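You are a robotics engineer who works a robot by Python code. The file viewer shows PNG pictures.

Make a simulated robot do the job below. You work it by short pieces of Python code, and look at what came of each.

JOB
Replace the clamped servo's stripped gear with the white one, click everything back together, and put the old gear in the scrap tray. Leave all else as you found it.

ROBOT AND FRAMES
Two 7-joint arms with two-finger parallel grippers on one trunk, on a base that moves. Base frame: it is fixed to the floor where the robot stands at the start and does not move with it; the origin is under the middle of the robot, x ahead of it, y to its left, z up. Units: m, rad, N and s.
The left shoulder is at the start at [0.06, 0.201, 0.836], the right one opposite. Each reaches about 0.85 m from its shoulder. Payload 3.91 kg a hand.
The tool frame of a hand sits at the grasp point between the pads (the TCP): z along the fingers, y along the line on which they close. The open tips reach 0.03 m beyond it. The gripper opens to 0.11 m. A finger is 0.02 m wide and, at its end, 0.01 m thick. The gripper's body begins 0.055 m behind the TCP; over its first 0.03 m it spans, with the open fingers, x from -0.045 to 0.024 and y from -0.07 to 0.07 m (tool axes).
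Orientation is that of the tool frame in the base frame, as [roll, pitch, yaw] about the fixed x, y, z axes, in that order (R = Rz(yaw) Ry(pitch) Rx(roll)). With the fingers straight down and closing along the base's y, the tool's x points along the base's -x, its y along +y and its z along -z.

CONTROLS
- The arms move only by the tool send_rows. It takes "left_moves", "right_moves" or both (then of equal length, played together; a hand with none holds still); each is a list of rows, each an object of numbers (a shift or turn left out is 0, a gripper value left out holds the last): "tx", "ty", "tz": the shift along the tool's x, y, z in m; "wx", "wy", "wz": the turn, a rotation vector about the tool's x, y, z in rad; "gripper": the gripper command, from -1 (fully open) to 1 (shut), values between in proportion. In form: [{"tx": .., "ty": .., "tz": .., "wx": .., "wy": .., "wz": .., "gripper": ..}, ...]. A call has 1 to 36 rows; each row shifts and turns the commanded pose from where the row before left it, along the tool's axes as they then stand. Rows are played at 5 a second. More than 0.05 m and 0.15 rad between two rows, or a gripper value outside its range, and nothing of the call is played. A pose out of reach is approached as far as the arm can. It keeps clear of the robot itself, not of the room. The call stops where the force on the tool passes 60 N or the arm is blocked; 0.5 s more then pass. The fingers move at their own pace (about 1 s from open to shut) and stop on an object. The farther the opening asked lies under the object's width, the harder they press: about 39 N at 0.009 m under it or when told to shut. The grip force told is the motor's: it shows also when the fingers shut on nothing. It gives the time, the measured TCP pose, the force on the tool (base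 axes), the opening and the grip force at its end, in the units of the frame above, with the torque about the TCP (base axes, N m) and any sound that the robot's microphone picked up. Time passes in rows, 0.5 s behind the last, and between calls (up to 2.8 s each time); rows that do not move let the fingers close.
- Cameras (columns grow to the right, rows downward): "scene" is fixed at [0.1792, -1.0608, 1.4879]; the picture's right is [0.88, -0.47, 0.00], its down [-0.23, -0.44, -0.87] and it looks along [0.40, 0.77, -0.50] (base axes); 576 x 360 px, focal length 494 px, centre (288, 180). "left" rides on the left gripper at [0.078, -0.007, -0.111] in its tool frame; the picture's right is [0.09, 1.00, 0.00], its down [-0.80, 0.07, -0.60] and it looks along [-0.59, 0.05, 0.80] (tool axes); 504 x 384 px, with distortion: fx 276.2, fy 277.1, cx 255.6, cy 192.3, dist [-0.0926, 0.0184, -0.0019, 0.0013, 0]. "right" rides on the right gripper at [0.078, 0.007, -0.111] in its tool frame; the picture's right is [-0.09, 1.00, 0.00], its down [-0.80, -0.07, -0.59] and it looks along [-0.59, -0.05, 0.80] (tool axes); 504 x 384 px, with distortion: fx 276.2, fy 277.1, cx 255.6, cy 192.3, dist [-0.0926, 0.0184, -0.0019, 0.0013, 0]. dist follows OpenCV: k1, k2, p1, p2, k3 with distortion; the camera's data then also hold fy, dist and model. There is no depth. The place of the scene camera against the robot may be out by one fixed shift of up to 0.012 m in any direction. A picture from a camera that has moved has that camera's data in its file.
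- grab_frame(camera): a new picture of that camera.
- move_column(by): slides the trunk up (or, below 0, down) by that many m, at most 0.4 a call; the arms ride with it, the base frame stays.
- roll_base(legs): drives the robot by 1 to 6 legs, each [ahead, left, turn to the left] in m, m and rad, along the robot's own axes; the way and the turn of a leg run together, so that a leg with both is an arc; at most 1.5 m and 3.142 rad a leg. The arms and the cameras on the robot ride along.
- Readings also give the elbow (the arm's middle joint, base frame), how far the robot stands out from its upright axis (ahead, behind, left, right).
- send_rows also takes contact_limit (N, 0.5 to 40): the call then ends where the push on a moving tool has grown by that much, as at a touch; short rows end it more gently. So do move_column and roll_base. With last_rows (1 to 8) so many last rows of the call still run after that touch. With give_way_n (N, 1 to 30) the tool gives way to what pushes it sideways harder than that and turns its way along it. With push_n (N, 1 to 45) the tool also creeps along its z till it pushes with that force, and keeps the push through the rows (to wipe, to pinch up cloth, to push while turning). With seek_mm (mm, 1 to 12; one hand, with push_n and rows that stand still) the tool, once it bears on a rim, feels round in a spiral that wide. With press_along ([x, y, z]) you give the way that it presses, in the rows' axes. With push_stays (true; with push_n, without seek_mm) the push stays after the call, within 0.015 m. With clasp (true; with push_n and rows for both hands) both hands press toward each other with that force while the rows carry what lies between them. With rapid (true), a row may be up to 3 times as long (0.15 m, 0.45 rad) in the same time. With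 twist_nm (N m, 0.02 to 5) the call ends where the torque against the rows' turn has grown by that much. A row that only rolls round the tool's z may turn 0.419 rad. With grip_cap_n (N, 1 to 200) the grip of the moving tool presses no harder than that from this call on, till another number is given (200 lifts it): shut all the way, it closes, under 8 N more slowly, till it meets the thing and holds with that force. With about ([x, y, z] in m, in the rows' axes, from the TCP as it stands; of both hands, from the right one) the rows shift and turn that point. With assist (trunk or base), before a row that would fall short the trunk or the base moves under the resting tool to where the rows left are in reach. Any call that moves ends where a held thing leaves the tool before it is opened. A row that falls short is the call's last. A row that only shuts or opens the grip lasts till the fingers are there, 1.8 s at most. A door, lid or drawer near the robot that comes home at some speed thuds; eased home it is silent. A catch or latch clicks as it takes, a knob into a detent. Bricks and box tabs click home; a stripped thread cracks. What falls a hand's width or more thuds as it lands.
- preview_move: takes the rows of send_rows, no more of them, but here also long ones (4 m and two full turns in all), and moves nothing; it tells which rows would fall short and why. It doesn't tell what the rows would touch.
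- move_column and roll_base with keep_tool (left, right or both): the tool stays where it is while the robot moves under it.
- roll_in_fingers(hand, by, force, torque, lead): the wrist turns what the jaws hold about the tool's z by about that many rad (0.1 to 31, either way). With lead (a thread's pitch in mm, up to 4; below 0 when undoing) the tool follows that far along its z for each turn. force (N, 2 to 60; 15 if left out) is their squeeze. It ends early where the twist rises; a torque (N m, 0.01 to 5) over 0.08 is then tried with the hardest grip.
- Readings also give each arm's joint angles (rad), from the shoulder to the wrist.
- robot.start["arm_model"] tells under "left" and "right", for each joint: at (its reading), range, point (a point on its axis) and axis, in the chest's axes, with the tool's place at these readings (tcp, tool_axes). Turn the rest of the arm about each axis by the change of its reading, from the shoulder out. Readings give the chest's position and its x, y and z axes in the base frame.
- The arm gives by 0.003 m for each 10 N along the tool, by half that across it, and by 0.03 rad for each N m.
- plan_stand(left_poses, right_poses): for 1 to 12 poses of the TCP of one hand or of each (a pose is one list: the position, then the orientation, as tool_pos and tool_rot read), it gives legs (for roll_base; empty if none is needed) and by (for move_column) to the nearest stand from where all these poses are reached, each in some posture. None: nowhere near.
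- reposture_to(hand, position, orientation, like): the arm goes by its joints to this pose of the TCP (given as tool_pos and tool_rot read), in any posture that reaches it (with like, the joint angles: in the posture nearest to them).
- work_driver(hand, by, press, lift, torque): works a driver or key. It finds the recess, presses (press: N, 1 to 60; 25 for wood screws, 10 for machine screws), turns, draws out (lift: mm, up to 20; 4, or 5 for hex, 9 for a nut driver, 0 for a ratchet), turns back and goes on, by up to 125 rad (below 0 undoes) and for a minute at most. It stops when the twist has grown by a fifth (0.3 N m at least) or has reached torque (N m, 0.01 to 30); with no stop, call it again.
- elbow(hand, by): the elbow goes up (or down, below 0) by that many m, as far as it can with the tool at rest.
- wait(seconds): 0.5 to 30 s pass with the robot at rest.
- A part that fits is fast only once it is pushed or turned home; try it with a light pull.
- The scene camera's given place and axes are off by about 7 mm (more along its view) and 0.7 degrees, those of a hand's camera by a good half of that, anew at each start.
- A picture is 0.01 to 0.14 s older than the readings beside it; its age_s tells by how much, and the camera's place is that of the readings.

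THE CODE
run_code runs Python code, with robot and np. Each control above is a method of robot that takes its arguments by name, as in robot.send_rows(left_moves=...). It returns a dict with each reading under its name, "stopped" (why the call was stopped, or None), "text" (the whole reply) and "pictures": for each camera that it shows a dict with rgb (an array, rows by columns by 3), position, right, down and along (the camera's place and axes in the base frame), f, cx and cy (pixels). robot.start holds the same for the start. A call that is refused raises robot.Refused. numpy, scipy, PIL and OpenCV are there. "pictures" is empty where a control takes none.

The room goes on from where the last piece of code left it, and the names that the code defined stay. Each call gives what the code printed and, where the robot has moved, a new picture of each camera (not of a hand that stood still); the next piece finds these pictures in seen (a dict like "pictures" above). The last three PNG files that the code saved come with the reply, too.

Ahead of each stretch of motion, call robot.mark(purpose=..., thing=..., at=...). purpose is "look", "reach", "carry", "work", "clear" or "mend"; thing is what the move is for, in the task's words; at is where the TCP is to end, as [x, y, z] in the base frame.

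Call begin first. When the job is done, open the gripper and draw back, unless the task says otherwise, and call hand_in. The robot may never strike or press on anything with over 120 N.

Request:
begin()

```text
The code runs in /workdir/runs/start0.
time: 0.0
left_tool_pos: [0.5115, 0.0476, 0.9857]
left_tool_rot: [-3.141, -0.001, -3.141]
left_force: [0.2, 0.0, 0.1]
left_moment: [0.02, -0.01, 0.0]
left_finger_gap: 0.1099
left_grasp_force: 0.1
left_joint angles: [-0.553, 0.675, -0.044, 0.836, -0.284, 1.798, 0.476]
left_elbow: [0.2373, 0.1877, 1.1259]
right_tool_pos: [0.3576, -0.2668, 0.9998]
right_tool_rot: [-3.141, 0.0, 3.14]
right_force: [-0.1, 0.4, 0.0]
right_moment: [0.0, 0.01, -0.03]
right_finger_gap: 0.1098
right_grasp_force: 0.1
right_joint angles: [-0.091, -0.024, 0.126, 1.494, -0.344, 1.738, 0.168]
right_elbow: [0.0524, -0.3186, 1.153]
trunk travel left (down, up): [-0.28, 0.31]
robot x, y, heading: [0.0006, 0.0022, -0.005]
stands out: [0.562, 0.287, 0.296, 0.386]
chest position: [0.001, -0.0015, 0.8355]
chest axes: [[1.0, 0.0, -0.0016], [0.0, 1.0, 0.0006], [0.0016, -0.0006, 1.0]]
at 0 s; pictures: scene, right, left
```

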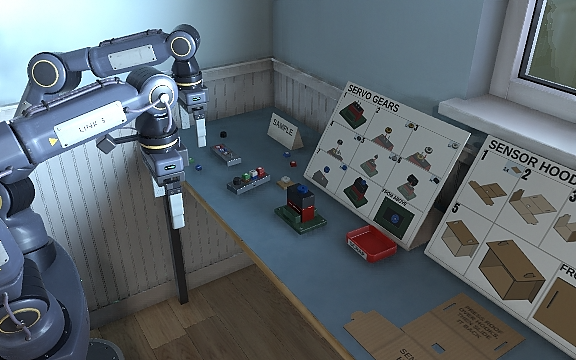

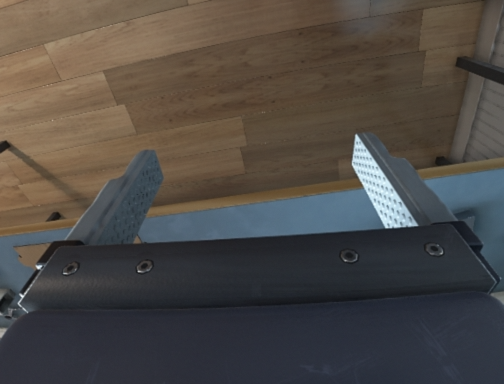

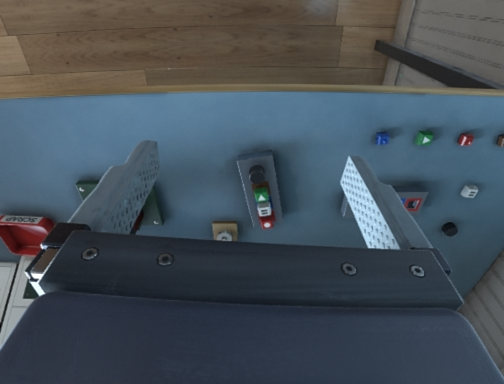

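```python
from PIL import Image
import cv2
print(robot.start.keys())
print(robot.start['text'])
P=robot.start['pictures']
for k in P:
    print(k,{a:b for a,b in P[k].items() if a!='rgb'})
def crop(pic,x0,y0,x1,y1,s,name):
    im=pic['rgb'] if isinstance(pic,dict) else pic
    c=im[y0:y1,x0:x1]
    c=cv2.resize(c,None,fx=s,fy=s,interpolation=cv2.INTER_CUBIC)
    Image.fromarray(c).save(name)
crop(P['scene'],295,70,480,260,6,'a.png')
crop(P['scene'],180,110,410,280,5,'b.png')
crop(P['left'],150,100,504,260,4,'c.png')
print(robot.start['arm_model'])
```

```text
dict_keys(['stopped', 'text', 'time', 'left_tool_pos', 'left_tool_rot', 'left_force', 'left_moment', 'left_finger_gap', 'left_grasp_force', 'left_joint angles', 'left_elbow', 'right_tool_pos', 'right_tool_rot', 'right_force', 'right_moment', 'right_finger_gap', 'right_grasp_force', 'right_joint angles', 'right_elbow', 'trunk travel left (down, up)', 'robot x, y, heading', 'stands out', 'chest position', 'chest axes', 'pictures', 'arm_model'])
time: 0.0
left_tool_pos: [0.5115, 0.0476, 0.9857]
left_tool_rot: [-3.141, -0.001, -3.141]
left_force: [0.2, 0.0, 0.1]
left_moment: [0.02, -0.01, 0.0]
left_finger_gap: 0.1099
left_grasp_force: 0.1
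left_joint angles: [-0.553, 0.675, -0.044, 0.836, -0.284, 1.798, 0.476]
left_elbow: [0.2373, 0.1877, 1.1259]
right_tool_pos: [0.3576, -0.2668, 0.9998]
right_tool_rot: [-3.141, 0.0, 3.14]
right_force: [-0.1, 0.4, 0.0]
right_moment: [0.0, 0.01, -0.03]
right_finger_gap: 0.1098
right_grasp_force: 0.1
right_joint angles: [-0.091, -0.024, 0.126, 1.494, -0.344, 1.738, 0.168]
right_elbow: [0.0524, -0.3186, 1.153]
trunk travel left (down, up): [-0.28, 0.31]
robot x, y, heading: [0.0006, 0.0022, -0.005]
stands out: [0.562, 0.287, 0.296, 0.386]
chest position: [0.001, -0.0015, 0.8355]
chest axes: [[1.0, 0.0, -0.0016], [0.0, 1.0, 0.0006], [0.0016, -0.0006, 1.0]]
scene {'position': array([ 0.1792, -1.0608,  1.4879]), 'right': array([ 0.8844, -0.4667,  0.    ]), 'down': array([-0.2328, -0.4412, -0.8667]), 'along': array([ 0.4045,  0.7665, -0.4988]), 'f': 494.5, 'cx': 288.0, 'cy': 180.0, 'age_s': 0.027}
right {'position': array([ 0.2789, -0.2603,  1.1118]), 'right': array([8.680e-02, 9.962e-01, 4.000e-04]), 'down': array([ 0.8007, -0.07  ,  0.5949]), 'along': array([ 0.5927, -0.0514, -0.8038]), 'f': 276.2, 'cx': 255.6, 'cy': 192.3, 'fy': 277.1, 'dist': array([-0.0926,  0.0184, -0.0019,  0.0013,  0.    ]), 'model': 'radial', 'age_s': 0.034}
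left {'position': array([0.4353, 0.0408, 1.0974]), 'right': array([-8.710e-02,  9.962e-01,  3.000e-04]), 'down': array([0.8021, 0.07  , 0.593 ]), 'along': array([ 0.5907,  0.0519, -0.8052]), 'f': 276.2, 'cx': 255.6, 'cy': 192.3, 'fy': 277.1, 'dist': array([-0.0926,  0.0184, -0.0019,  0.0013,  0.    ]), 'model': 'radial', 'age_s': 0.052}
{'left': {'at': [-0.55309, 0.67614, -0.04294, 0.83619, -0.28362, 1.79804, 0.47647], 'range': [[-2.25147, 2.25147], [-1.46608, 2.05949], [-2.56563, 2.56563], [0.03491, 2.6529], [-2.86234, 2.86234], [-2.00713, 2.00713], [-3.00197, 3.00197]], 'point': [[0.0589, 0.1466, -0.151], [0.0587, 0.2019, 0.0002], [0.1125, 0.1978, 0.086], [0.2381, 0.1881, 0.2863], [0.3245, 0.1435, 0.309], [0.5081, 0.0488, 0.3573], [0.5083, 0.0487, 0.2873]], 'axis': [[-0.0015, 0.3435, 0.9392], [0.5259, 0.7991, -0.2914], [-0.531, 0.0408, -0.8464], [0.4969, 0.8241, -0.272], [-0.8653, 0.4466, -0.2276], [0.4585, 0.8887, 0.0005], [-0.0023, 0.0006, 1.0]], 'slides': [False, False, False, False, False, False, False], 'tcp': [0.5086, 0.0486, 0.1523], 'tool_axes': [[-1.0, -0.0001, -0.0023], [-0.0001, 1.0, -0.0006], [0.0023, -0.0006, -1.0]]}, 'right': {'at': [-0.09006, -0.02391, 0.12514, 1.49348, -0.34383, 1.7387, 0.16825], 'range': [[-2.25147, 2.25147], [-1.46608, 2.05949], [-2.56563, 2.56563], [0.03491, 2.6529], [-2.86234, 2.86234], [-2.00713, 2.00713], [-3.00197, 3.00197]], 'point': [[0.0589, -0.1458, -0.1508], [0.0587, -0.2009, 0.0004], [0.0561, -0.2358, 0.0956], [0.0501, -0.3173, 0.3177], [0.1471, -0.3008, 0.3345], [0.3532, -0.2657, 0.3704], [0.3534, -0.2657, 0.3004]], 'axis': [[0.0015, 0.3423, -0.9396], [-0.0905, 0.9358, 0.3408], [-0.0253, -0.3443, 0.9385], [-0.214, 0.9189, 0.3313], [0.9717, 0.1653, 0.1691], [-0.1675, 0.9859, -0.001], [0.0021, -0.0006, -1.0]], 'slides': [False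, False, False, False, False, False, False], 'tcp': [0.3537, -0.2658, 0.1654], 'tool_axes': [[-1.0, 0.0, -0.0021], [0.0, 1.0, -0.0006], [0.0021, -0.0006, -1.0]]}}
at 0 s; pictures: a.png, b.png, c.png
```

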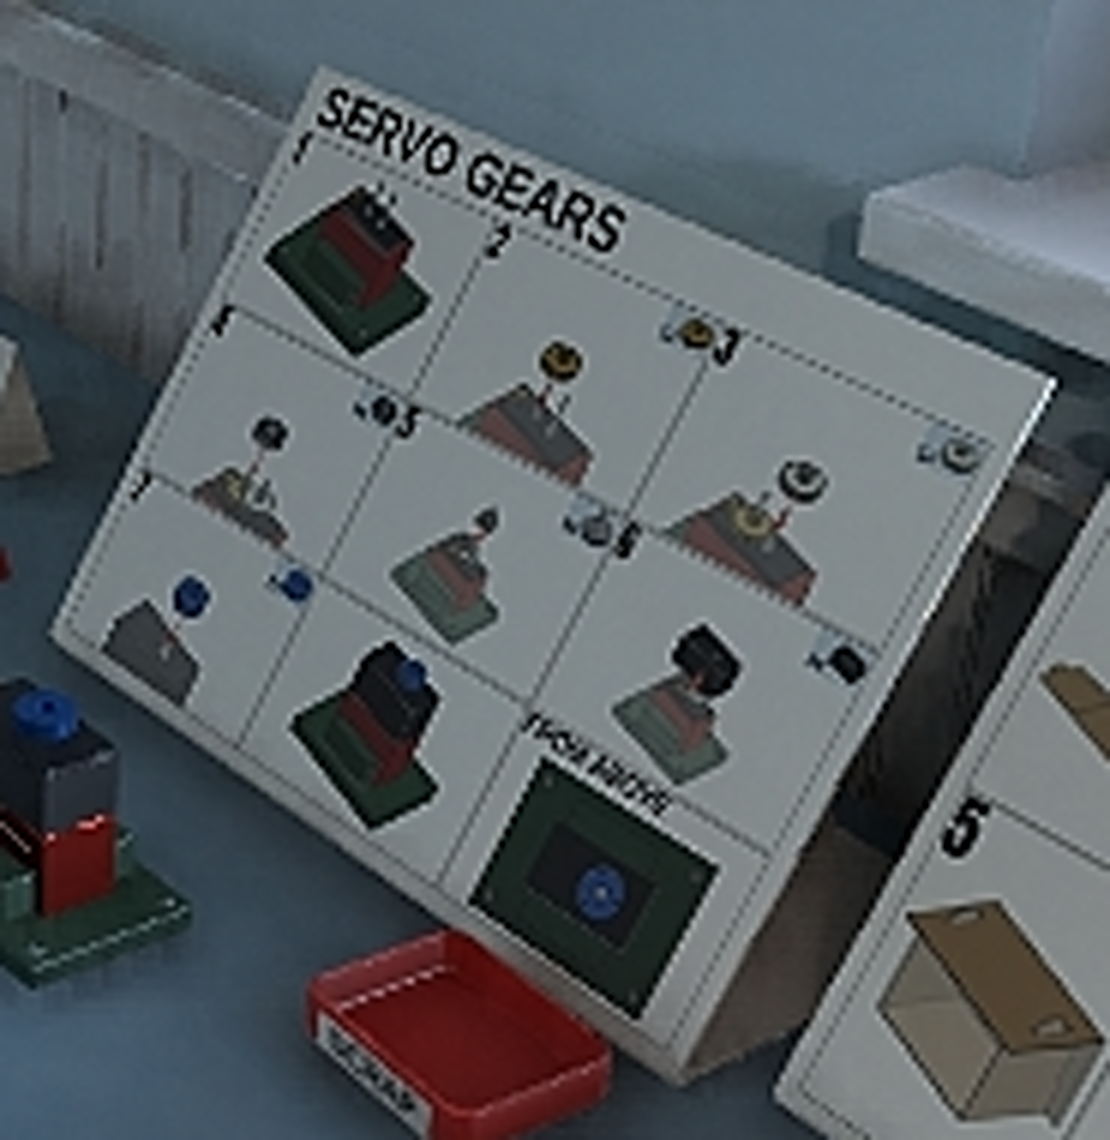

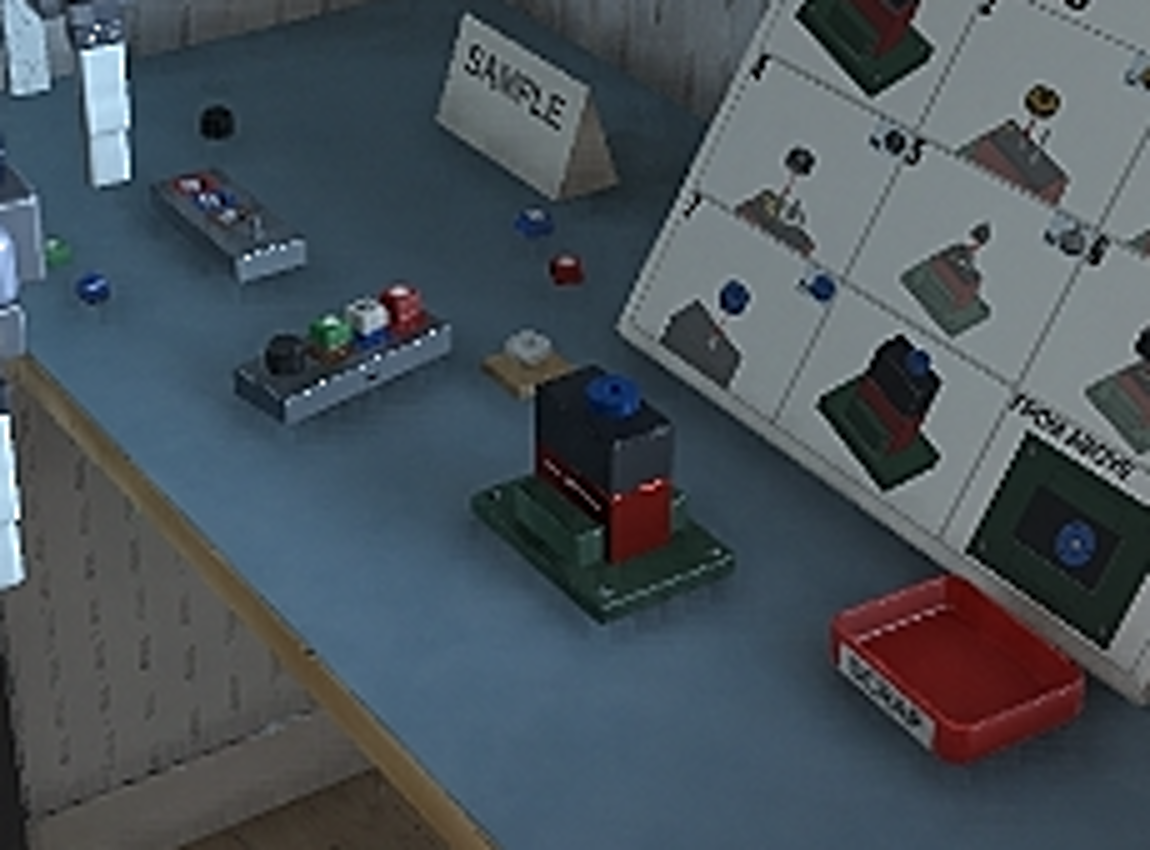

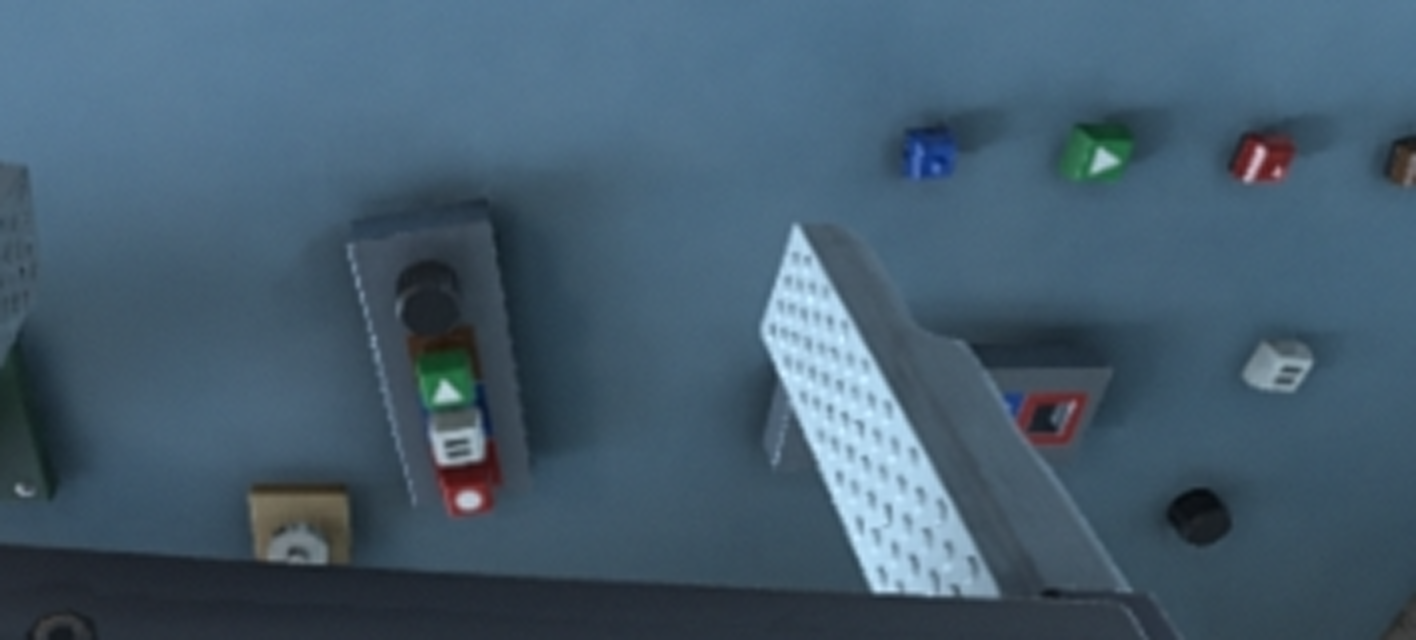

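```python
from scipy.spatial.transform import Rotation as Rot
from scipy.optimize import least_squares
np.set_printoptions(precision=4,suppress=True)
def Kof(p): return np.array([[p['f'],0,p['cx']],[0,p.get('fy',p['f']),p['cy']],[0,0,1.]])
def Rof(p):
    M=np.array([p['right'],p['down'],p['along']],float).T
    u,_,vt=np.linalg.svd(M); return u@vt
def ray(p,u,v):
    d=np.array(p.get('dist',np.zeros(5)),float)
    x=cv2.undistortPointsIter(np.array([[[u,v]]],float),Kof(p),d,None,None,(cv2.TERM_CRITERIA_COUNT|cv2.TERM_CRITERIA_EPS,50,1e-9))[0,0]
    r=Rof(p)@np.array([x[0],x[1],1.]); return np.array(p['position'],float),r/np.linalg.norm(r)
def onz(p,u,v,z):
    o,r=ray(p,u,v); return o+r*(z-o[2])/r[2]
def proj(p,X):
    X=np.atleast_2d(np.array(X,float)); Xc=(X-p['position'])@Rof(p)
    d=np.array(p.get('dist',np.zeros(5)),float)
    uv,_=cv2.projectPoints(Xc,np.zeros(3),np.zeros(3),Kof(p),d); return uv[:,0,:]
def tri(obs):
    A=np.zeros((3,3));b=np.zeros(3);rs=[]
    for p,u,v in obs:
        o,r=ray(p,u,v);M=np.eye(3)-np.outer(r,r);A+=M;b+=M@o;rs.append((o,M))
    X=np.linalg.solve(A,b); return X,[float(np.linalg.norm(M@(X-o))) for o,M in rs]
S0=P['scene'];L0=P['left']
def cs(x,y):return (S0,180+(x+.5)/5-.5,110+(y+.5)/5-.5)
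def cl(x,y):return (L0,150+(x+.5)/4-.5,100+(y+.5)/4-.5)
print('blue',tri([cs(94,288),cl(928,153)]))
print('black',tri([cs(217,122),cl(1199,516)]))
print('knob',tri([cs(285,348),cl(430,305)]))
print('red',tri([cs(401,293),cl(469,498)]))
print('white gear',tri([cs(528,342),cl(298,555)]))
print('pad corner',tri([cs(484,365),cl(347,491)]))
for z in (0.74,0.75,0.76):
    print(z,[onz(*cs(x,y),z) for x,y in [(472,508),(603,622),(735,570),(950,765),(835,665),(1083,705),(620,335),(1148,703)]])
```

```text
blue (array([0.5552, 0.2064, 0.7907]), [0.00874007991915999, 0.008740079919159958])
black (array([0.6858, 0.3542, 0.8091]), [0.0029141725743452103, 0.002914172574345154])
knob (array([0.6141, 0.0588, 0.8087]), [0.006425462192412809, 0.00642546219241278])
red (array([0.6921, 0.079 , 0.8128]), [0.004143912675775692, 0.004143912675775535])
white gear (array([0.7425, 0.0191, 0.797 ]), [0.003753236921345705, 0.003753236921345699])
pad corner (array([0.7236, 0.0362, 0.7787]), [0.0044200029231584274, 0.004420002923158384])
0.74 [array([ 0.6721, -0.0449,  0.74  ]), array([ 0.6844, -0.1701,  0.74  ]), array([ 0.7682, -0.1622,  0.74  ]), array([ 0.7737, -0.3452,  0.74  ]), array([ 0.7689, -0.2554,  0.74  ]), array([ 0.8577, -0.3383,  0.74  ]), array([0.8378, 0.0846, 0.74  ]), array([ 0.8866, -0.3518,  0.74  ])]
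0.75 [array([ 0.6655, -0.0584,  0.75  ]), array([ 0.6777, -0.182 ,  0.75  ]), array([ 0.7603, -0.1742,  0.75  ]), array([ 0.7657, -0.3548,  0.75  ]), array([ 0.761 , -0.2661,  0.75  ]), array([ 0.8486, -0.348 ,  0.75  ]), array([0.829 , 0.0693, 0.75  ]), array([ 0.8772, -0.3613,  0.75  ])]
0.76 [array([ 0.6589, -0.072 ,  0.76  ]), array([ 0.6709, -0.1939,  0.76  ]), array([ 0.7524, -0.1862,  0.76  ]), array([ 0.7578, -0.3643,  0.76  ]), array([ 0.7531, -0.2769,  0.76  ]), array([ 0.8395, -0.3576,  0.76  ]), array([0.8202, 0.054 , 0.76  ]), array([ 0.8677, -0.3708,  0.76  ])]
at 0 s; pictures: none, as the robot has not moved
```

```python
R0=P['right']
for z in (0.775,0.79):
    print(z,'edgeL',onz(L0,250,88,z),onz(L0,20,96,z),onz(L0,480,92,z),'edgeR',onz(R0,250,196,z),onz(R0,10,230,z))
    print(' edgeS',onz(S0,186,183,z),onz(S0,350,358,z))
    print(' plate L',onz(L0,77,182,z),onz(L0,162,223,z))
    print(' plate S',[onz(*cs(x,y),z) for x,y in [(472,508),(603,622),(735,570)]])
    print(' tray S',[onz(*cs(x,y),z) for x,y in [(950,765),(835,665),(1083,705)]],'board',[onz(*cs(x,y),z) for x,y in [(620,335),(1148,703)]])
    print(' wall corner',onz(S0,273,108,z))
for uv in [(90,330),(70,255),(57,220),(120,355)]:
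    o,r=ray(S0,*uv)
    print(uv,[o+r*(y-o[1])/r[1] for y in (-0.1,0,0.1,0.25)])
o,r=ray(*cs(613,390)); print([o+r*(x-o[0])/r[0] for x in (0.68,0.69,0.70)])
rot=[np.pi,0,-np.pi/2+0.1]
print(robot.plan_stand(right_poses=[[0.69,-0.16,0.96]+rot,[0.69,-0.16,0.86]+rot,[0.745,0.02,0.82]+rot,[0.745,0.02,0.92]+rot,[0.77,-0.35,0.88]+rot,[0.58,-0.3,0.82]+rot]))
crop(S0,270,170,340,240,14,'a.png')
crop(S0,310,85,440,215,8,'b.png')
```

```text
0.775 edgeL [0.5251 0.0423 0.775 ] [ 0.5519 -0.2399  0.775 ] [0.4996 0.3182 0.775 ] edgeR [ 0.5335 -0.291   0.775 ] [ 0.5747 -0.7404  0.775 ]
 edgeS [0.4913 0.1556 0.775 ] [ 0.5587 -0.5779  0.775 ]
 plate L [ 0.6764 -0.2016  0.775 ] [ 0.7456 -0.0825  0.775 ]
 plate S [array([ 0.649 , -0.0924,  0.775 ]), array([ 0.6608, -0.2117,  0.775 ]), array([ 0.7406, -0.2042,  0.775 ])]
 tray S [array([ 0.7458, -0.3787,  0.775 ]), array([ 0.7413, -0.2931,  0.775 ]), array([ 0.8259, -0.3721,  0.775 ])] board [array([0.807, 0.031, 0.775]), array([ 0.8535, -0.385 ,  0.775 ])]
 wall corner [0.9666 0.5556 0.775 ]
0.79 edgeL [0.521  0.0422 0.79  ] [ 0.5465 -0.2268  0.79  ] [0.4966 0.3053 0.79  ] edgeR [ 0.5222 -0.2896  0.79  ] [ 0.5615 -0.719   0.79  ]
 edgeS [0.4847 0.13   0.79  ] [ 0.5507 -0.5881  0.79  ]
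 plate L [ 0.6652 -0.1903  0.79  ] [ 0.7312 -0.0768  0.79  ]
 plate S [array([ 0.6391, -0.1128,  0.79  ]), array([ 0.6506, -0.2296,  0.79  ]), array([ 0.7288, -0.2222,  0.79  ])]
 tray S [array([ 0.7339, -0.393 ,  0.79  ]), array([ 0.7295, -0.3092,  0.79  ]), array([ 0.8123, -0.3866,  0.79  ])] board [array([0.7937, 0.008 , 0.79  ]), array([ 0.8393, -0.3992,  0.79  ])]
 wall corner [0.95   0.5216 0.79  ]
(90, 330) [array([ 0.1555, -0.1   ,  0.5949]), array([0.153 , 0.    , 0.5019]), array([0.1505, 0.1   , 0.409 ]), array([0.1468, 0.25  , 0.2696])]
(70, 255) [array([ 0.1572, -0.1   ,  0.819 ]), array([0.1549, 0.    , 0.7494]), array([0.1527, 0.1   , 0.6798]), array([0.1492, 0.25  , 0.5753])]
(57, 220) [array([ 0.1514, -0.1   ,  0.9118]), array([0.1485, 0.    , 0.8518]), array([0.1456, 0.1   , 0.7919]), array([0.1412, 0.25  , 0.7019])]
(120, 355) [array([ 0.2062, -0.1   ,  0.4814]), array([0.2091, 0.    , 0.3766]), array([0.2119, 0.1   , 0.2718]), array([0.2161, 0.25  , 0.1147])]
[array([ 0.68  , -0.1841,  0.8863]), array([ 0.69  , -0.1666,  0.8743]), array([ 0.7   , -0.1491,  0.8622])]
{'stopped': None, 'text': 'legs: [[0.3, 0.075, 0.0]]\nby: 0.0', 'legs': [[0.3, 0.075, 0.0]], 'by': 0.0, 'pictures': {}}
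at 0 s; pictures: scene, a.png, b.png
```

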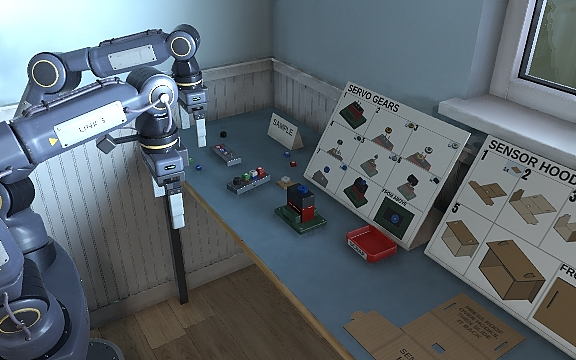

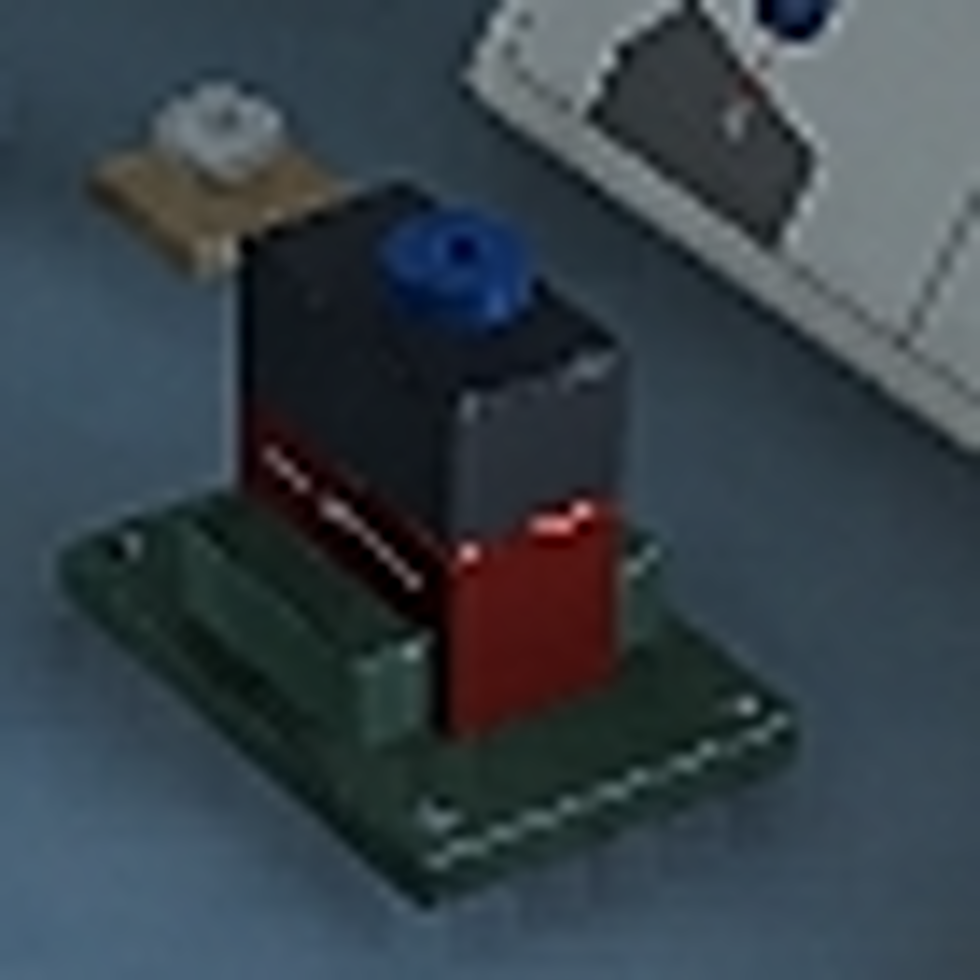

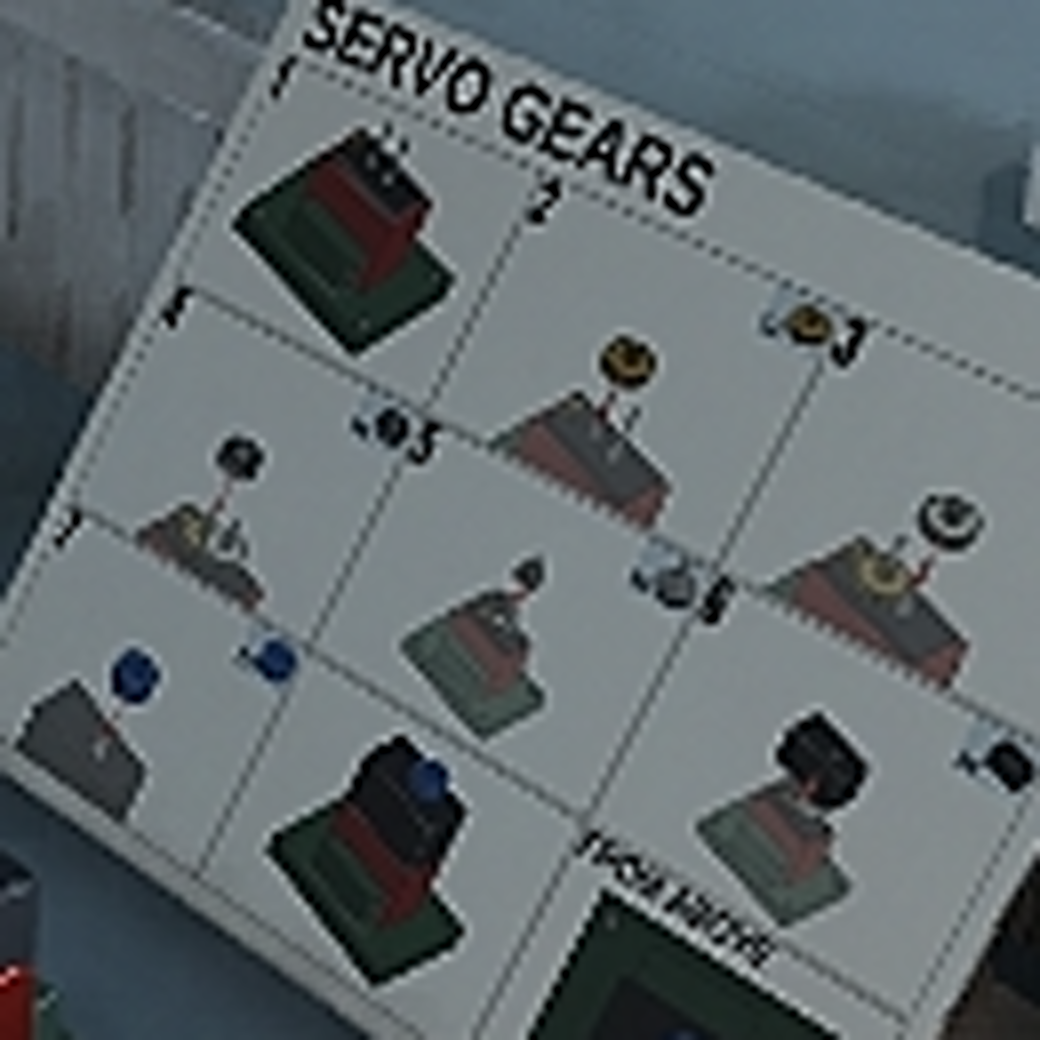

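```python
robot.mark(purpose="reach",thing="clamped servo",at=[0.619,-0.137,1.0])
r=robot.roll_base(legs=[[0.23,0.085,0.1]])
print(r['text'])
LOG=[]
last=r
```

```text
time: 2.1
left_tool_pos: [0.7306, 0.1934, 0.9867]
left_tool_rot: [3.139, -0.002, -3.044]
left_force: [0.5, 0.1, -0.2]
left_moment: [0.0, 0.02, -0.01]
left_finger_gap: 0.1099
left_grasp_force: 0.0
left_joint angles: [-0.553, 0.677, -0.044, 0.834, -0.283, 1.799, 0.476]
left_elbow: [0.4475, 0.3062, 1.124]
right_tool_pos: [0.6084, -0.1349, 0.9999]
right_tool_rot: [3.14, -0.001, -3.045]
right_force: [-0.1, -0.4, 0.3]
right_moment: [-0.01, 0.04, 0.0]
right_finger_gap: 0.1098
right_grasp_force: 0.1
right_joint angles: [-0.089, -0.023, 0.126, 1.492, -0.344, 1.74, 0.168]
right_elbow: [0.3091, -0.2164, 1.1525]
trunk travel left (down, up): [-0.28, 0.31]
robot x, y, heading: [0.2285, 0.0971, 0.102]
stands out: [0.563, 0.287, 0.296, 0.386]
chest position: [0.2292, 0.0964, 0.8357]
chest axes: [[0.9953, 0.0963, -0.0018], [-0.0963, 0.9953, 0.0006], [0.0018, -0.0004, 1.0]]
at 2 s; pictures: scene, right, left
```

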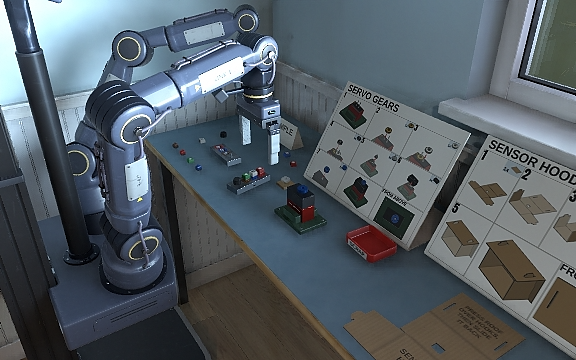

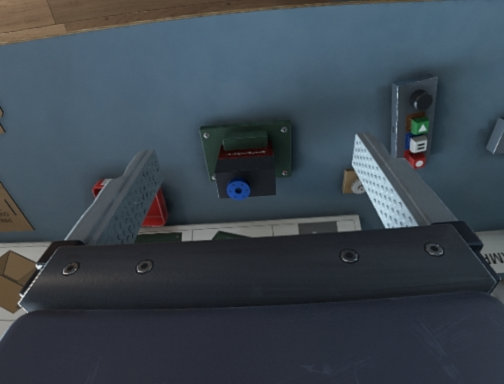

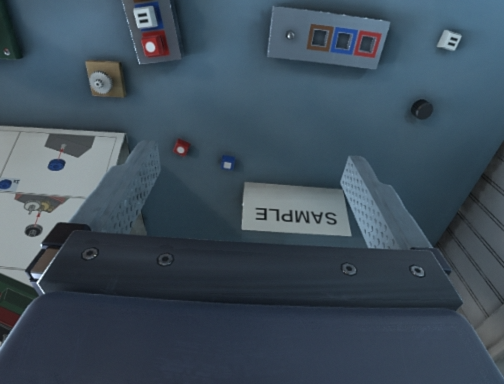

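```python
R1=seen['right'];L1=seen['left'];S1=seen['scene']
PIC={'R1':(R1,r)}
crop(R1,190,105,310,215,9,'a.png')
crop(L1,70,50,140,110,14,'b.png')
crop(L1,0,120,140,260,7,'c.png')
print({a:b for a,b in R1.items() if a!='rgb'})
print(r['right_tool_pos'],r['right_tool_rot'])
```

```text
{'position': array([ 0.5296, -0.1358,  1.1108]), 'right': array([-0.0069,  1.    ,  0.002 ]), 'down': array([0.8058, 0.0045, 0.5922]), 'along': array([ 0.5921,  0.0056, -0.8058]), 'f': 276.2, 'cx': 255.6, 'cy': 192.3, 'fy': 277.1, 'dist': array([-0.0926,  0.0184, -0.0019,  0.0013,  0.    ]), 'model': 'radial', 'age_s': 0.024}
[0.6084, -0.1349, 0.9999] [3.14, -0.001, -3.045]
at 2 s; pictures: a.png, b.png, c.png
```

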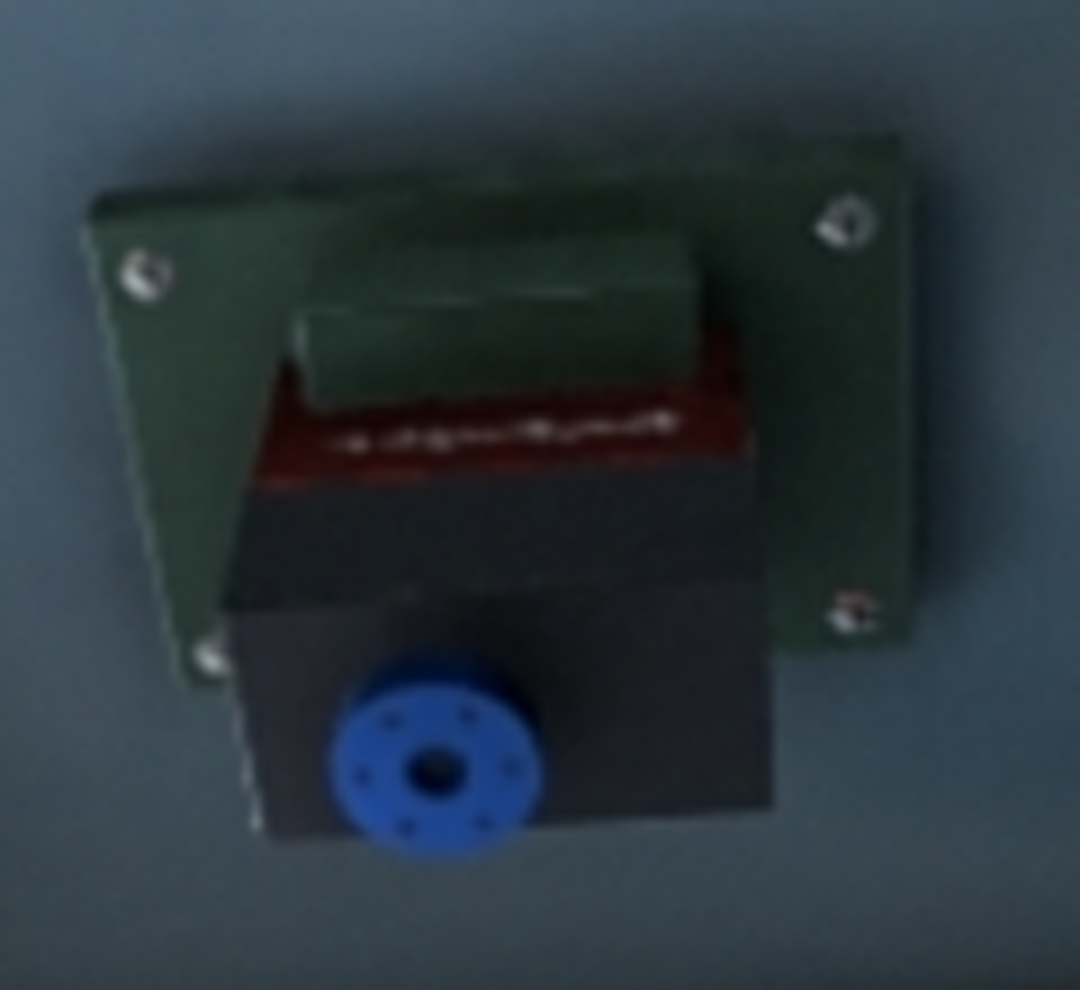

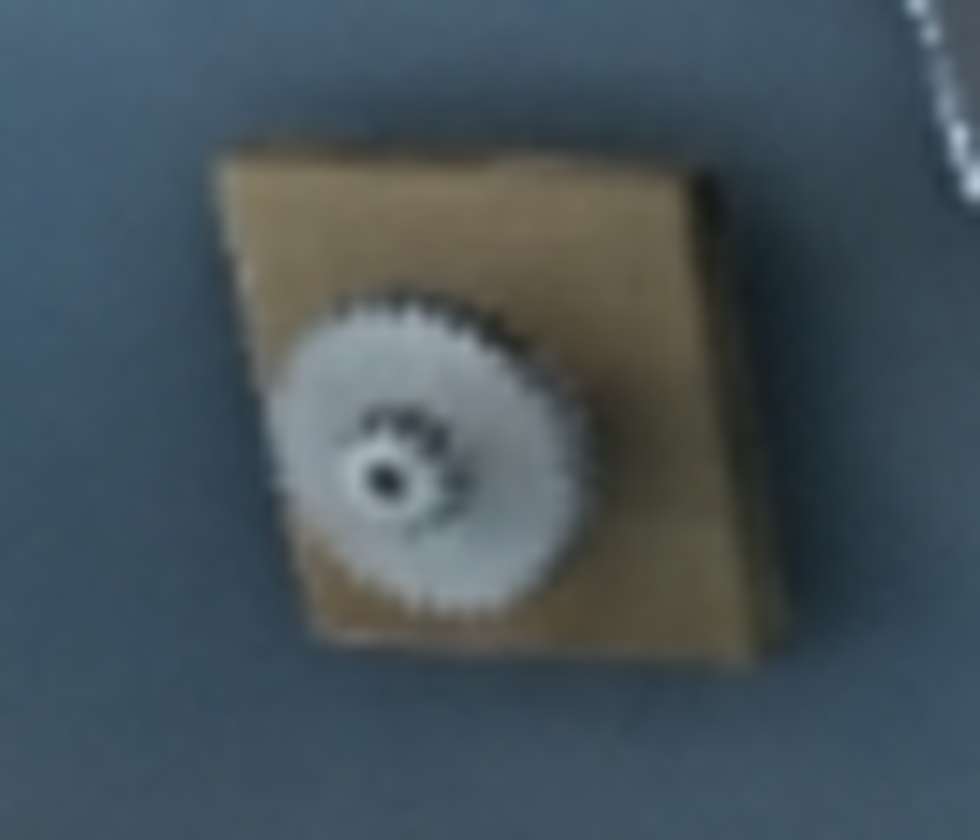

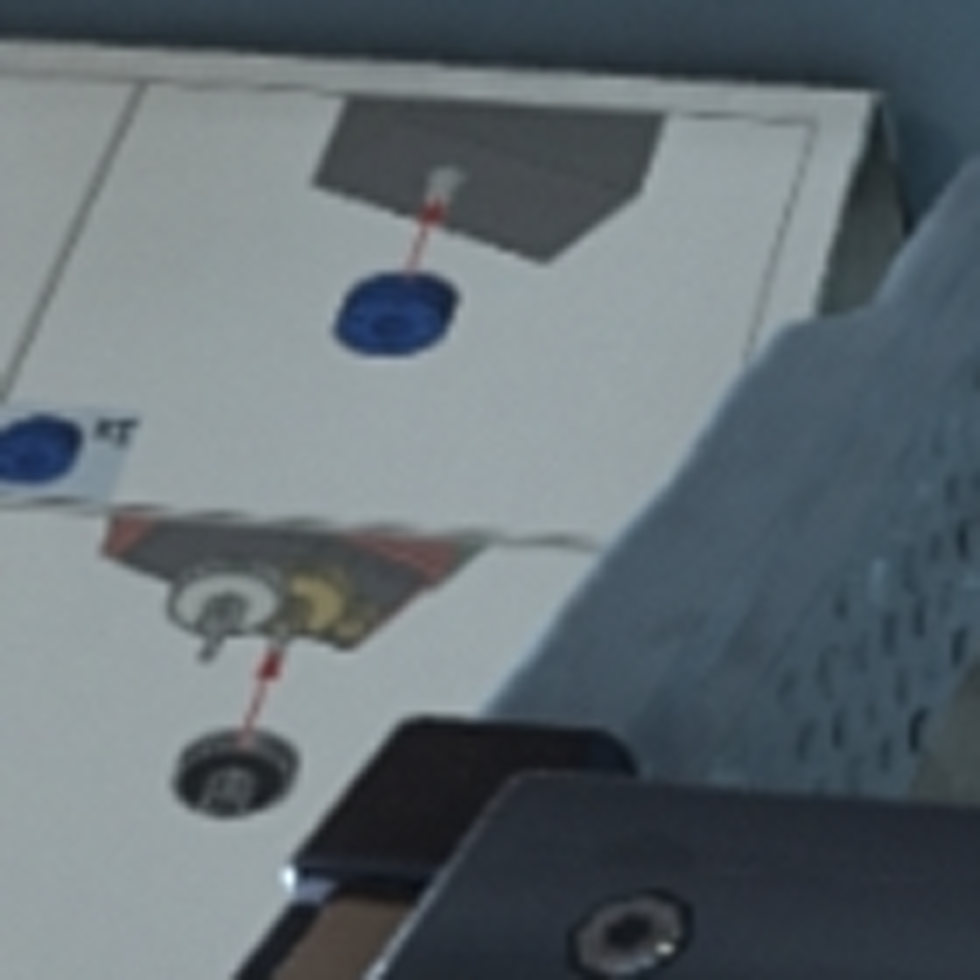

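```python
def mk(p,x0,y0,s): return lambda x,y:(p,x0+(x+.5)/s-.5,y0+(y+.5)/s-.5)
cr=mk(R1,190,105,9); cl1=mk(L1,70,50,14); cs2=mk(S0,270,170,14)
print('horn',tri([cr(436,770),cs2(460,248)]))
print('cover c1',tri([cr(222,612),cs2(462,402)]))
print('cover c2',tri([cr(768,575),cs2(238,240)]))
print('cover c3',tri([cr(262,838),cs2(624,350)]))
print('screw',tri([cr(853,612),cl(25,488)]))
print('screw',tri([cr(146,275),cs2(440,815)]))
print('pad c',tri([cl1(690,178),cl(347,491)]),tri([cl1(218,160),cl(250,492)]),tri([cl1(218,160),cl(250,492),(R1,344,171)]))
print('red',tri([(L1,150,46),cl(469,498),(R1,419,162)]))
print('board c',tri([(L1,125,132.5),(R1,358,215)]))
for z in (0.86,0.865,0.87,0.875):
    c=[onz(*cr(*q),z) for q in [(222,612),(768,575),(775,806),(262,838)]]
    print(z,c,np.linalg.norm(c[0]-c[1]),np.linalg.norm(c[2]-c[1]),np.degrees(np.arctan2(*(c[1]-c[0])[[0,1]])),np.degrees(np.arctan2(*(c[2]-c[3])[[0,1]])))
    print('  horn',onz(*cr(436,770),z),np.linalg.norm(onz(*cr(330,775),z)-onz(*cr(543,765),z)))
for z in (0.785,0.79):
    c=[onz(*cr(*q),z) for q in [(146,275),(847,222),(853,612),(218,655)]];print(c)
```

```text
horn (array([ 0.7012, -0.1529,  0.8676]), [0.0034392225106509053, 0.0034392225106508953])
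cover c1 (array([ 0.6875, -0.179 ,  0.8541]), [0.0035650542204873287, 0.0035650542204869614])
cover c2 (array([ 0.6797, -0.1131,  0.8551]), [0.004986637273545277, 0.004986637273545258])
cover c3 (array([ 0.7213, -0.1767,  0.8542]), [0.0038678924027375516, 0.0038678924027376383])
screw (array([ 0.7417, -0.0921,  0.7758]), [0.000987609191975554, 0.0009876091919754756])
screw (array([ 0.6753, -0.1973,  0.7825]), [0.004513486335332761, 0.0045134863353327274])
pad c (array([0.7432, 0.0363, 0.764 ]), [1.8273387875377537e-05, 1.827338787556832e-05]) (array([ 0.7474, -0.0034,  0.7642]), [0.0001794566852839124, 0.00017945668528384322]) (array([ 0.7459, -0.0028,  0.765 ]), [0.0013221337159928155, 0.0005434769113464539, 0.0017425494959625349])
red (array([0.7111, 0.0836, 0.7981]), [0.002447921923921294, 0.0019259718377809786, 0.003124592226736127])
board c (array([0.83  , 0.0382, 0.7658]), [0.0005360817269286328, 0.0005360817269285687])
0.86 [array([ 0.688 , -0.1786,  0.86  ]), array([ 0.6825, -0.1138,  0.86  ]), array([ 0.7163, -0.1113,  0.86  ]), array([ 0.7217, -0.1763,  0.86  ])] 0.06506313926754712 0.033910050838969245 -4.8090606257840625 -4.777351917741052
  horn [ 0.711  -0.1538  0.86  ] 0.026654319475870103
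0.865 [array([ 0.6848, -0.1778,  0.865 ]), array([ 0.6794, -0.1142,  0.865 ]), array([ 0.7126, -0.1118,  0.865 ]), array([ 0.7179, -0.1755,  0.865 ])] 0.06376602724068213 0.03323401314281753 -4.809060625784057 -4.77735191774112
  horn [ 0.7074 -0.1534  0.865 ] 0.02612293352140698
0.87 [array([ 0.6816, -0.1769,  0.87  ]), array([ 0.6764, -0.1147,  0.87  ]), array([ 0.7089, -0.1123,  0.87  ]), array([ 0.7141, -0.1747,  0.87  ])] 0.062468915213817186 0.032557975446665804 -4.809060625784048 -4.77735191774119
  horn [ 0.7037 -0.1531  0.87  ] 0.025591547566943856
0.875 [array([ 0.6785, -0.1761,  0.875 ]), array([ 0.6734, -0.1151,  0.875 ]), array([ 0.7051, -0.1128,  0.875 ]), array([ 0.7103, -0.1739,  0.875 ])] 0.06117180318695217 0.03188193775051419 -4.809060625784045 -4.7773519177410595
  horn [ 0.7001 -0.1527  0.875 ] 0.025060161612480737
[array([ 0.679 , -0.1979,  0.785 ]), array([ 0.6706, -0.0989,  0.785 ]), array([ 0.7348, -0.0937,  0.785 ]), array([ 0.7432, -0.1927,  0.785 ])]
[array([ 0.6767, -0.1969,  0.79  ]), array([ 0.6684, -0.0994,  0.79  ]), array([ 0.7316, -0.0944,  0.79  ]), array([ 0.74  , -0.1918,  0.79  ])]
at 2 s; pictures: none, as the robot has not moved
```

```python
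from scipy.spatial.transform import Slerp
def pose(r=None):
    r=r or last
    return np.array(r['right_tool_pos'],float),Rot.from_euler('xyz',r['right_tool_rot'])
def Rdown(yawdeg): # fingers down, camera on the right side; yaw 0: closing along base x
    return Rot.from_euler('xyz',[np.pi,0,np.radians(yawdeg-90)])
def gcmd(w): return float(np.clip(1-2*w/0.11,-1,1))
def smooth_path(pts,rad=0.03):
    pts=[np.array(p,float) for p in pts]; out=[pts[0]]
    for i in range(1,len(pts)-1):
        a,b,c=pts[i-1],pts[i],pts[i+1]
        la,lc=np.linalg.norm(a-b),np.linalg.norm(c-b)
        ra=min(rad,la*(0.5 if i>1 else 0.6)); rc=min(rad,lc*(0.5 if i<len(pts)-2 else 0.6))
        p0=b+(a-b)/la*ra; p2=b+(c-b)/lc*rc
        for t in np.linspace(0,1,12): out.append((1-t)**2*p0+2*t*(1-t)*b+t*t*p2)
    out.append(pts[-1]); return np.array(out)
GNOW=-1.0
def mkrows(pts,R1=None,g=None,v=0.15,n=None,gspan=(0,1),rspan=(0,1),rad=0.03,start=None,ease=True):
    p0,Ra=start or pose()
    R1=Ra if R1 is None else R1
    path=smooth_path([p0]+list(pts),rad)
    s=np.r_[0,np.cumsum(np.linalg.norm(np.diff(path,axis=0),axis=1))]; L=s[-1]
    ang=(Ra.inv()*R1).magnitude()
    if n is None: n=int(max(2,np.ceil(L/v*5)+1,np.ceil(ang/(rspan[1]-rspan[0])/0.092)))
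    t=np.arange(1,n+1)/n; u=(1-np.cos(np.pi*t))/2 if ease else t
    rv=(Ra.inv()*R1).as_rotvec()
    rows=[];pp,Rp=p0,Ra
    for ti,ui in zip(t,u):
        p=np.array([np.interp(ui*L,s,path[:,k]) for k in range(3)])
        w=np.clip((ui-rspan[0])/(rspan[1]-rspan[0]),0,1)
        Rn=Ra*Rot.from_rotvec(rv*w)
        d=Rp.inv().apply(p-pp); dw=(Rp.inv()*Rn).as_rotvec()
        row=dict(zip(['tx','ty','tz','wx','wy','wz'],map(float,np.r_[d,dw])))
        if g is not None and ti>gspan[0]:
            row['gripper']=float(GNOW+(g-GNOW)*np.clip((ti-gspan[0])/(gspan[1]-gspan[0]),0,1))
        rows.append(row);pp,Rp=p,Rn
    return rows
def brief(r):
    keep=[l for l in r['text'].split('\n') if not l.startswith(('left_','trunk','stands','chest axes','right_elbow','robot x'))]
    print(' | '.join(keep))
def send(rows,**k):
    global last,GNOW
    r=robot.send_rows(right_moves=rows,**k); last=r; LOG.append(r)
    for q in rows:
        if 'gripper' in q: GNOW=q['gripper']
    brief(r); return r
def snap(name):
    f=robot.grab_frame(camera='right'); p=f['pictures']['right']
    PIC[name]=(p,last if 'right_tool_pos' not in f else f); return p
RS=Rdown(4.8)
tgt=[0.712,-0.154,0.945]
robot.mark(purpose="reach",thing="servo horn",at=tgt)
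rows=mkrows([[0.70,-0.152,0.985],tgt],RS,g=gcmd(0.05),gspan=(0.2,0.9))
print(len(rows),robot.preview_move(right_moves=rows)['text'])
r=send(rows)
R2=snap('R2')
crop(R2,150,50,370,240,5,'a.png')
```

```text
17 every row is in reach
time: 6.5 | right_tool_pos: [0.7104, -0.1524, 0.9444] | right_tool_rot: [-3.142, 0.002, -1.486] | right_force: [-0.7, -0.4, -0.1] | right_moment: [-0.01, -0.04, 0.02] | right_finger_gap: 0.0509 | right_grasp_force: 0.1 | right_joint angles: [0.075, 0.255, 0.164, 1.316, -0.389, 1.602, -1.482] | right joints allow a turn about the tool's z of: [4.538, -1.571] | chest position: [0.2292, 0.0963, 0.8357]
at 7 s; pictures: scene, right, a.png
```

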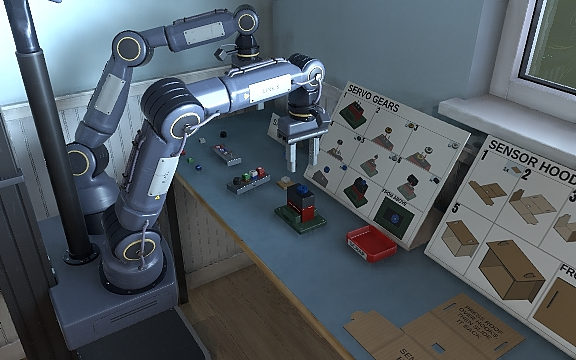

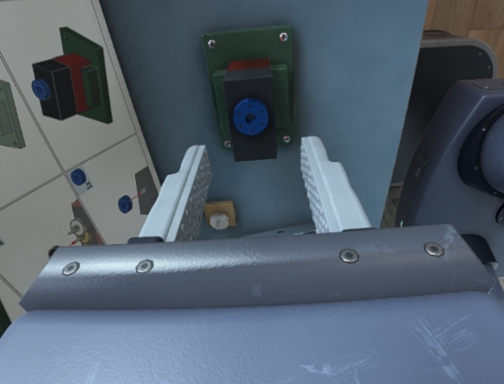

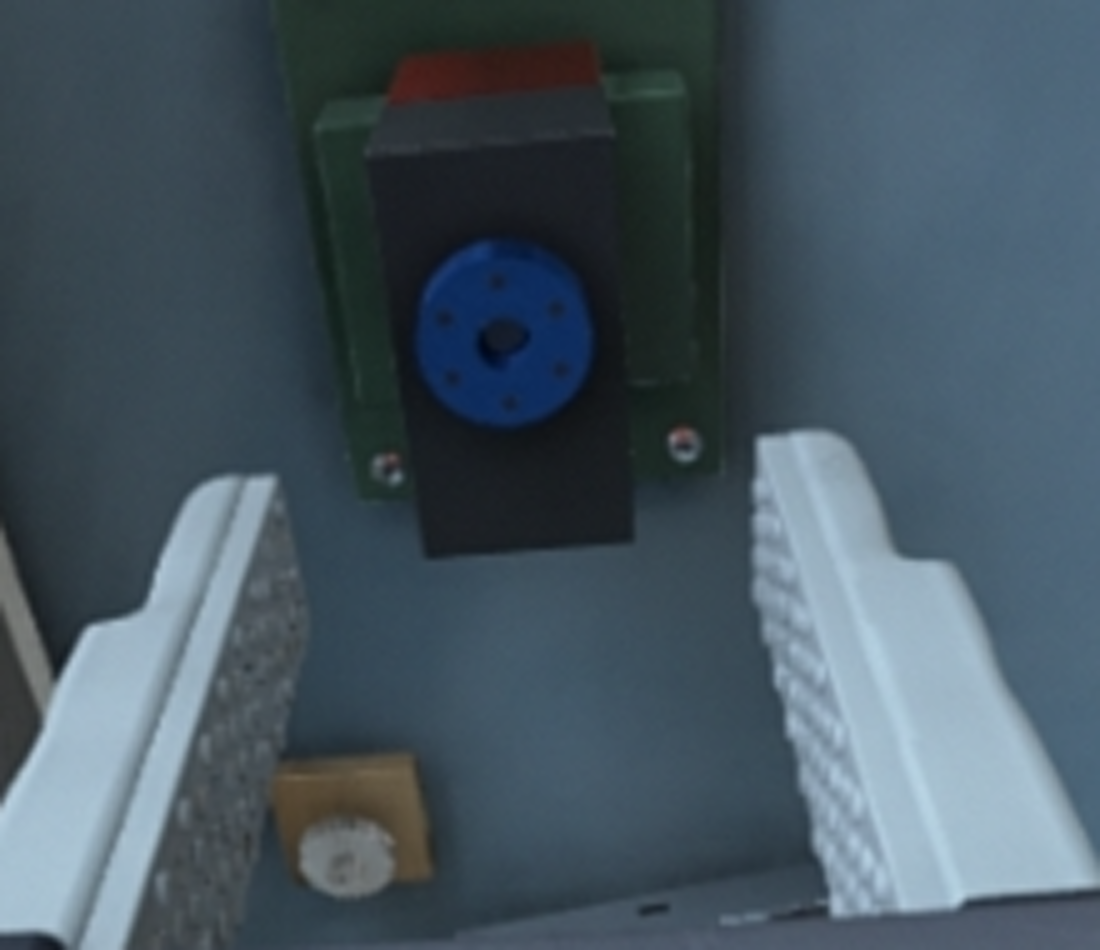

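```python
def snap(name,n=4):
    ims=[]
    for i in range(n):
        f=robot.grab_frame(camera='right'); p=dict(f['pictures']['right']); ims.append(p['rgb'].astype(np.float32))
    p['fl']=np.mean(ims,0); p['rgb']=np.clip(p['fl']+.5,0,255).astype(np.uint8)
    PIC[name]=(p,last); return p
def zoom(p,x0,y0,x1,y1,s,name=None,gam=1.0,pts=None,lines=None,grid=10):
    im=p.get('fl',p['rgb']).astype(np.float32)[y0:y1,x0:x1]
    im=255*(np.clip(im,0,255)/255)**gam
    c=np.clip(cv2.resize(im,None,fx=s,fy=s,interpolation=cv2.INTER_CUBIC),0,255).astype(np.uint8).copy()
    T=lambda u,v:((u-x0+.5)*s-.5,(v-y0+.5)*s-.5)
    if grid:
        for u in range(-(-x0//grid)*grid,x1,grid):
            X=int(round(T(u,0)[0])); cv2.line(c,(X,0),(X,8),(255,255,0),1); cv2.putText(c,str(u),(X-12,20),0,0.4,(255,255,0),1)
        for v in range(-(-y0//grid)*grid,y1,grid):
            Y=int(round(T(0,v)[1])); cv2.line(c,(0,Y),(8,Y),(255,255,0),1); cv2.putText(c,str(v),(10,Y+4),0,0.4,(255,255,0),1)
    if pts is not None:
        for u,v in pts:
            X,Y=T(u,v); cv2.drawMarker(c,(int(round(X)),int(round(Y))),(255,0,255),cv2.MARKER_CROSS,9,1)
    if lines is not None:
        for l in lines:
            q=np.array([T(u,v) for u,v in l]); cv2.polylines(c,[np.round(q*16).astype(np.int32)],False,(0,255,0),1,cv2.LINE_AA,4)
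    if name: Image.fromarray(c).save(name)
    return c
a=R2['rgb'].astype(float)
R2=snap('R2')
print(np.std(a-R2['fl']))
for nm in PIC:
    p,rr=PIC[nm]; t,Rt=pose(rr)
    print(nm,Rt.inv().apply(p['position']-t),(Rt.inv().as_matrix()@Rof(p)).T)
t,Rt=pose(robot.start);print(Rt.inv().apply(R0['position']-t),(Rt.inv().as_matrix()@Rof(R0)).T)
zoom(R2,195,18,305,168,8,'a.png',0.7)
zoom(R2,180,125,330,235,8,'b.png',0.9)
zoom(R2,228,92,276,140,20,'c.png',0.6)
```

```text
1.3445661308522605
R1 [ 0.0786  0.0069 -0.1108] [[-0.0895  0.996  -0.0004]
 [-0.8019 -0.0724 -0.5931]
 [-0.5907 -0.0528  0.8051]]
R2 [ 0.0803  0.0075 -0.1127] [[-0.0876  0.9962 -0.0008]
 [-0.8018 -0.0709 -0.5934]
 [-0.5912 -0.0514  0.8049]]
[ 0.0787  0.0063 -0.112 ] [[-0.0852  0.9964 -0.001 ]
 [-0.8008 -0.0691 -0.5949]
 [-0.5928 -0.0499  0.8038]]
at 7 s; pictures: a.png, b.png, c.png
```

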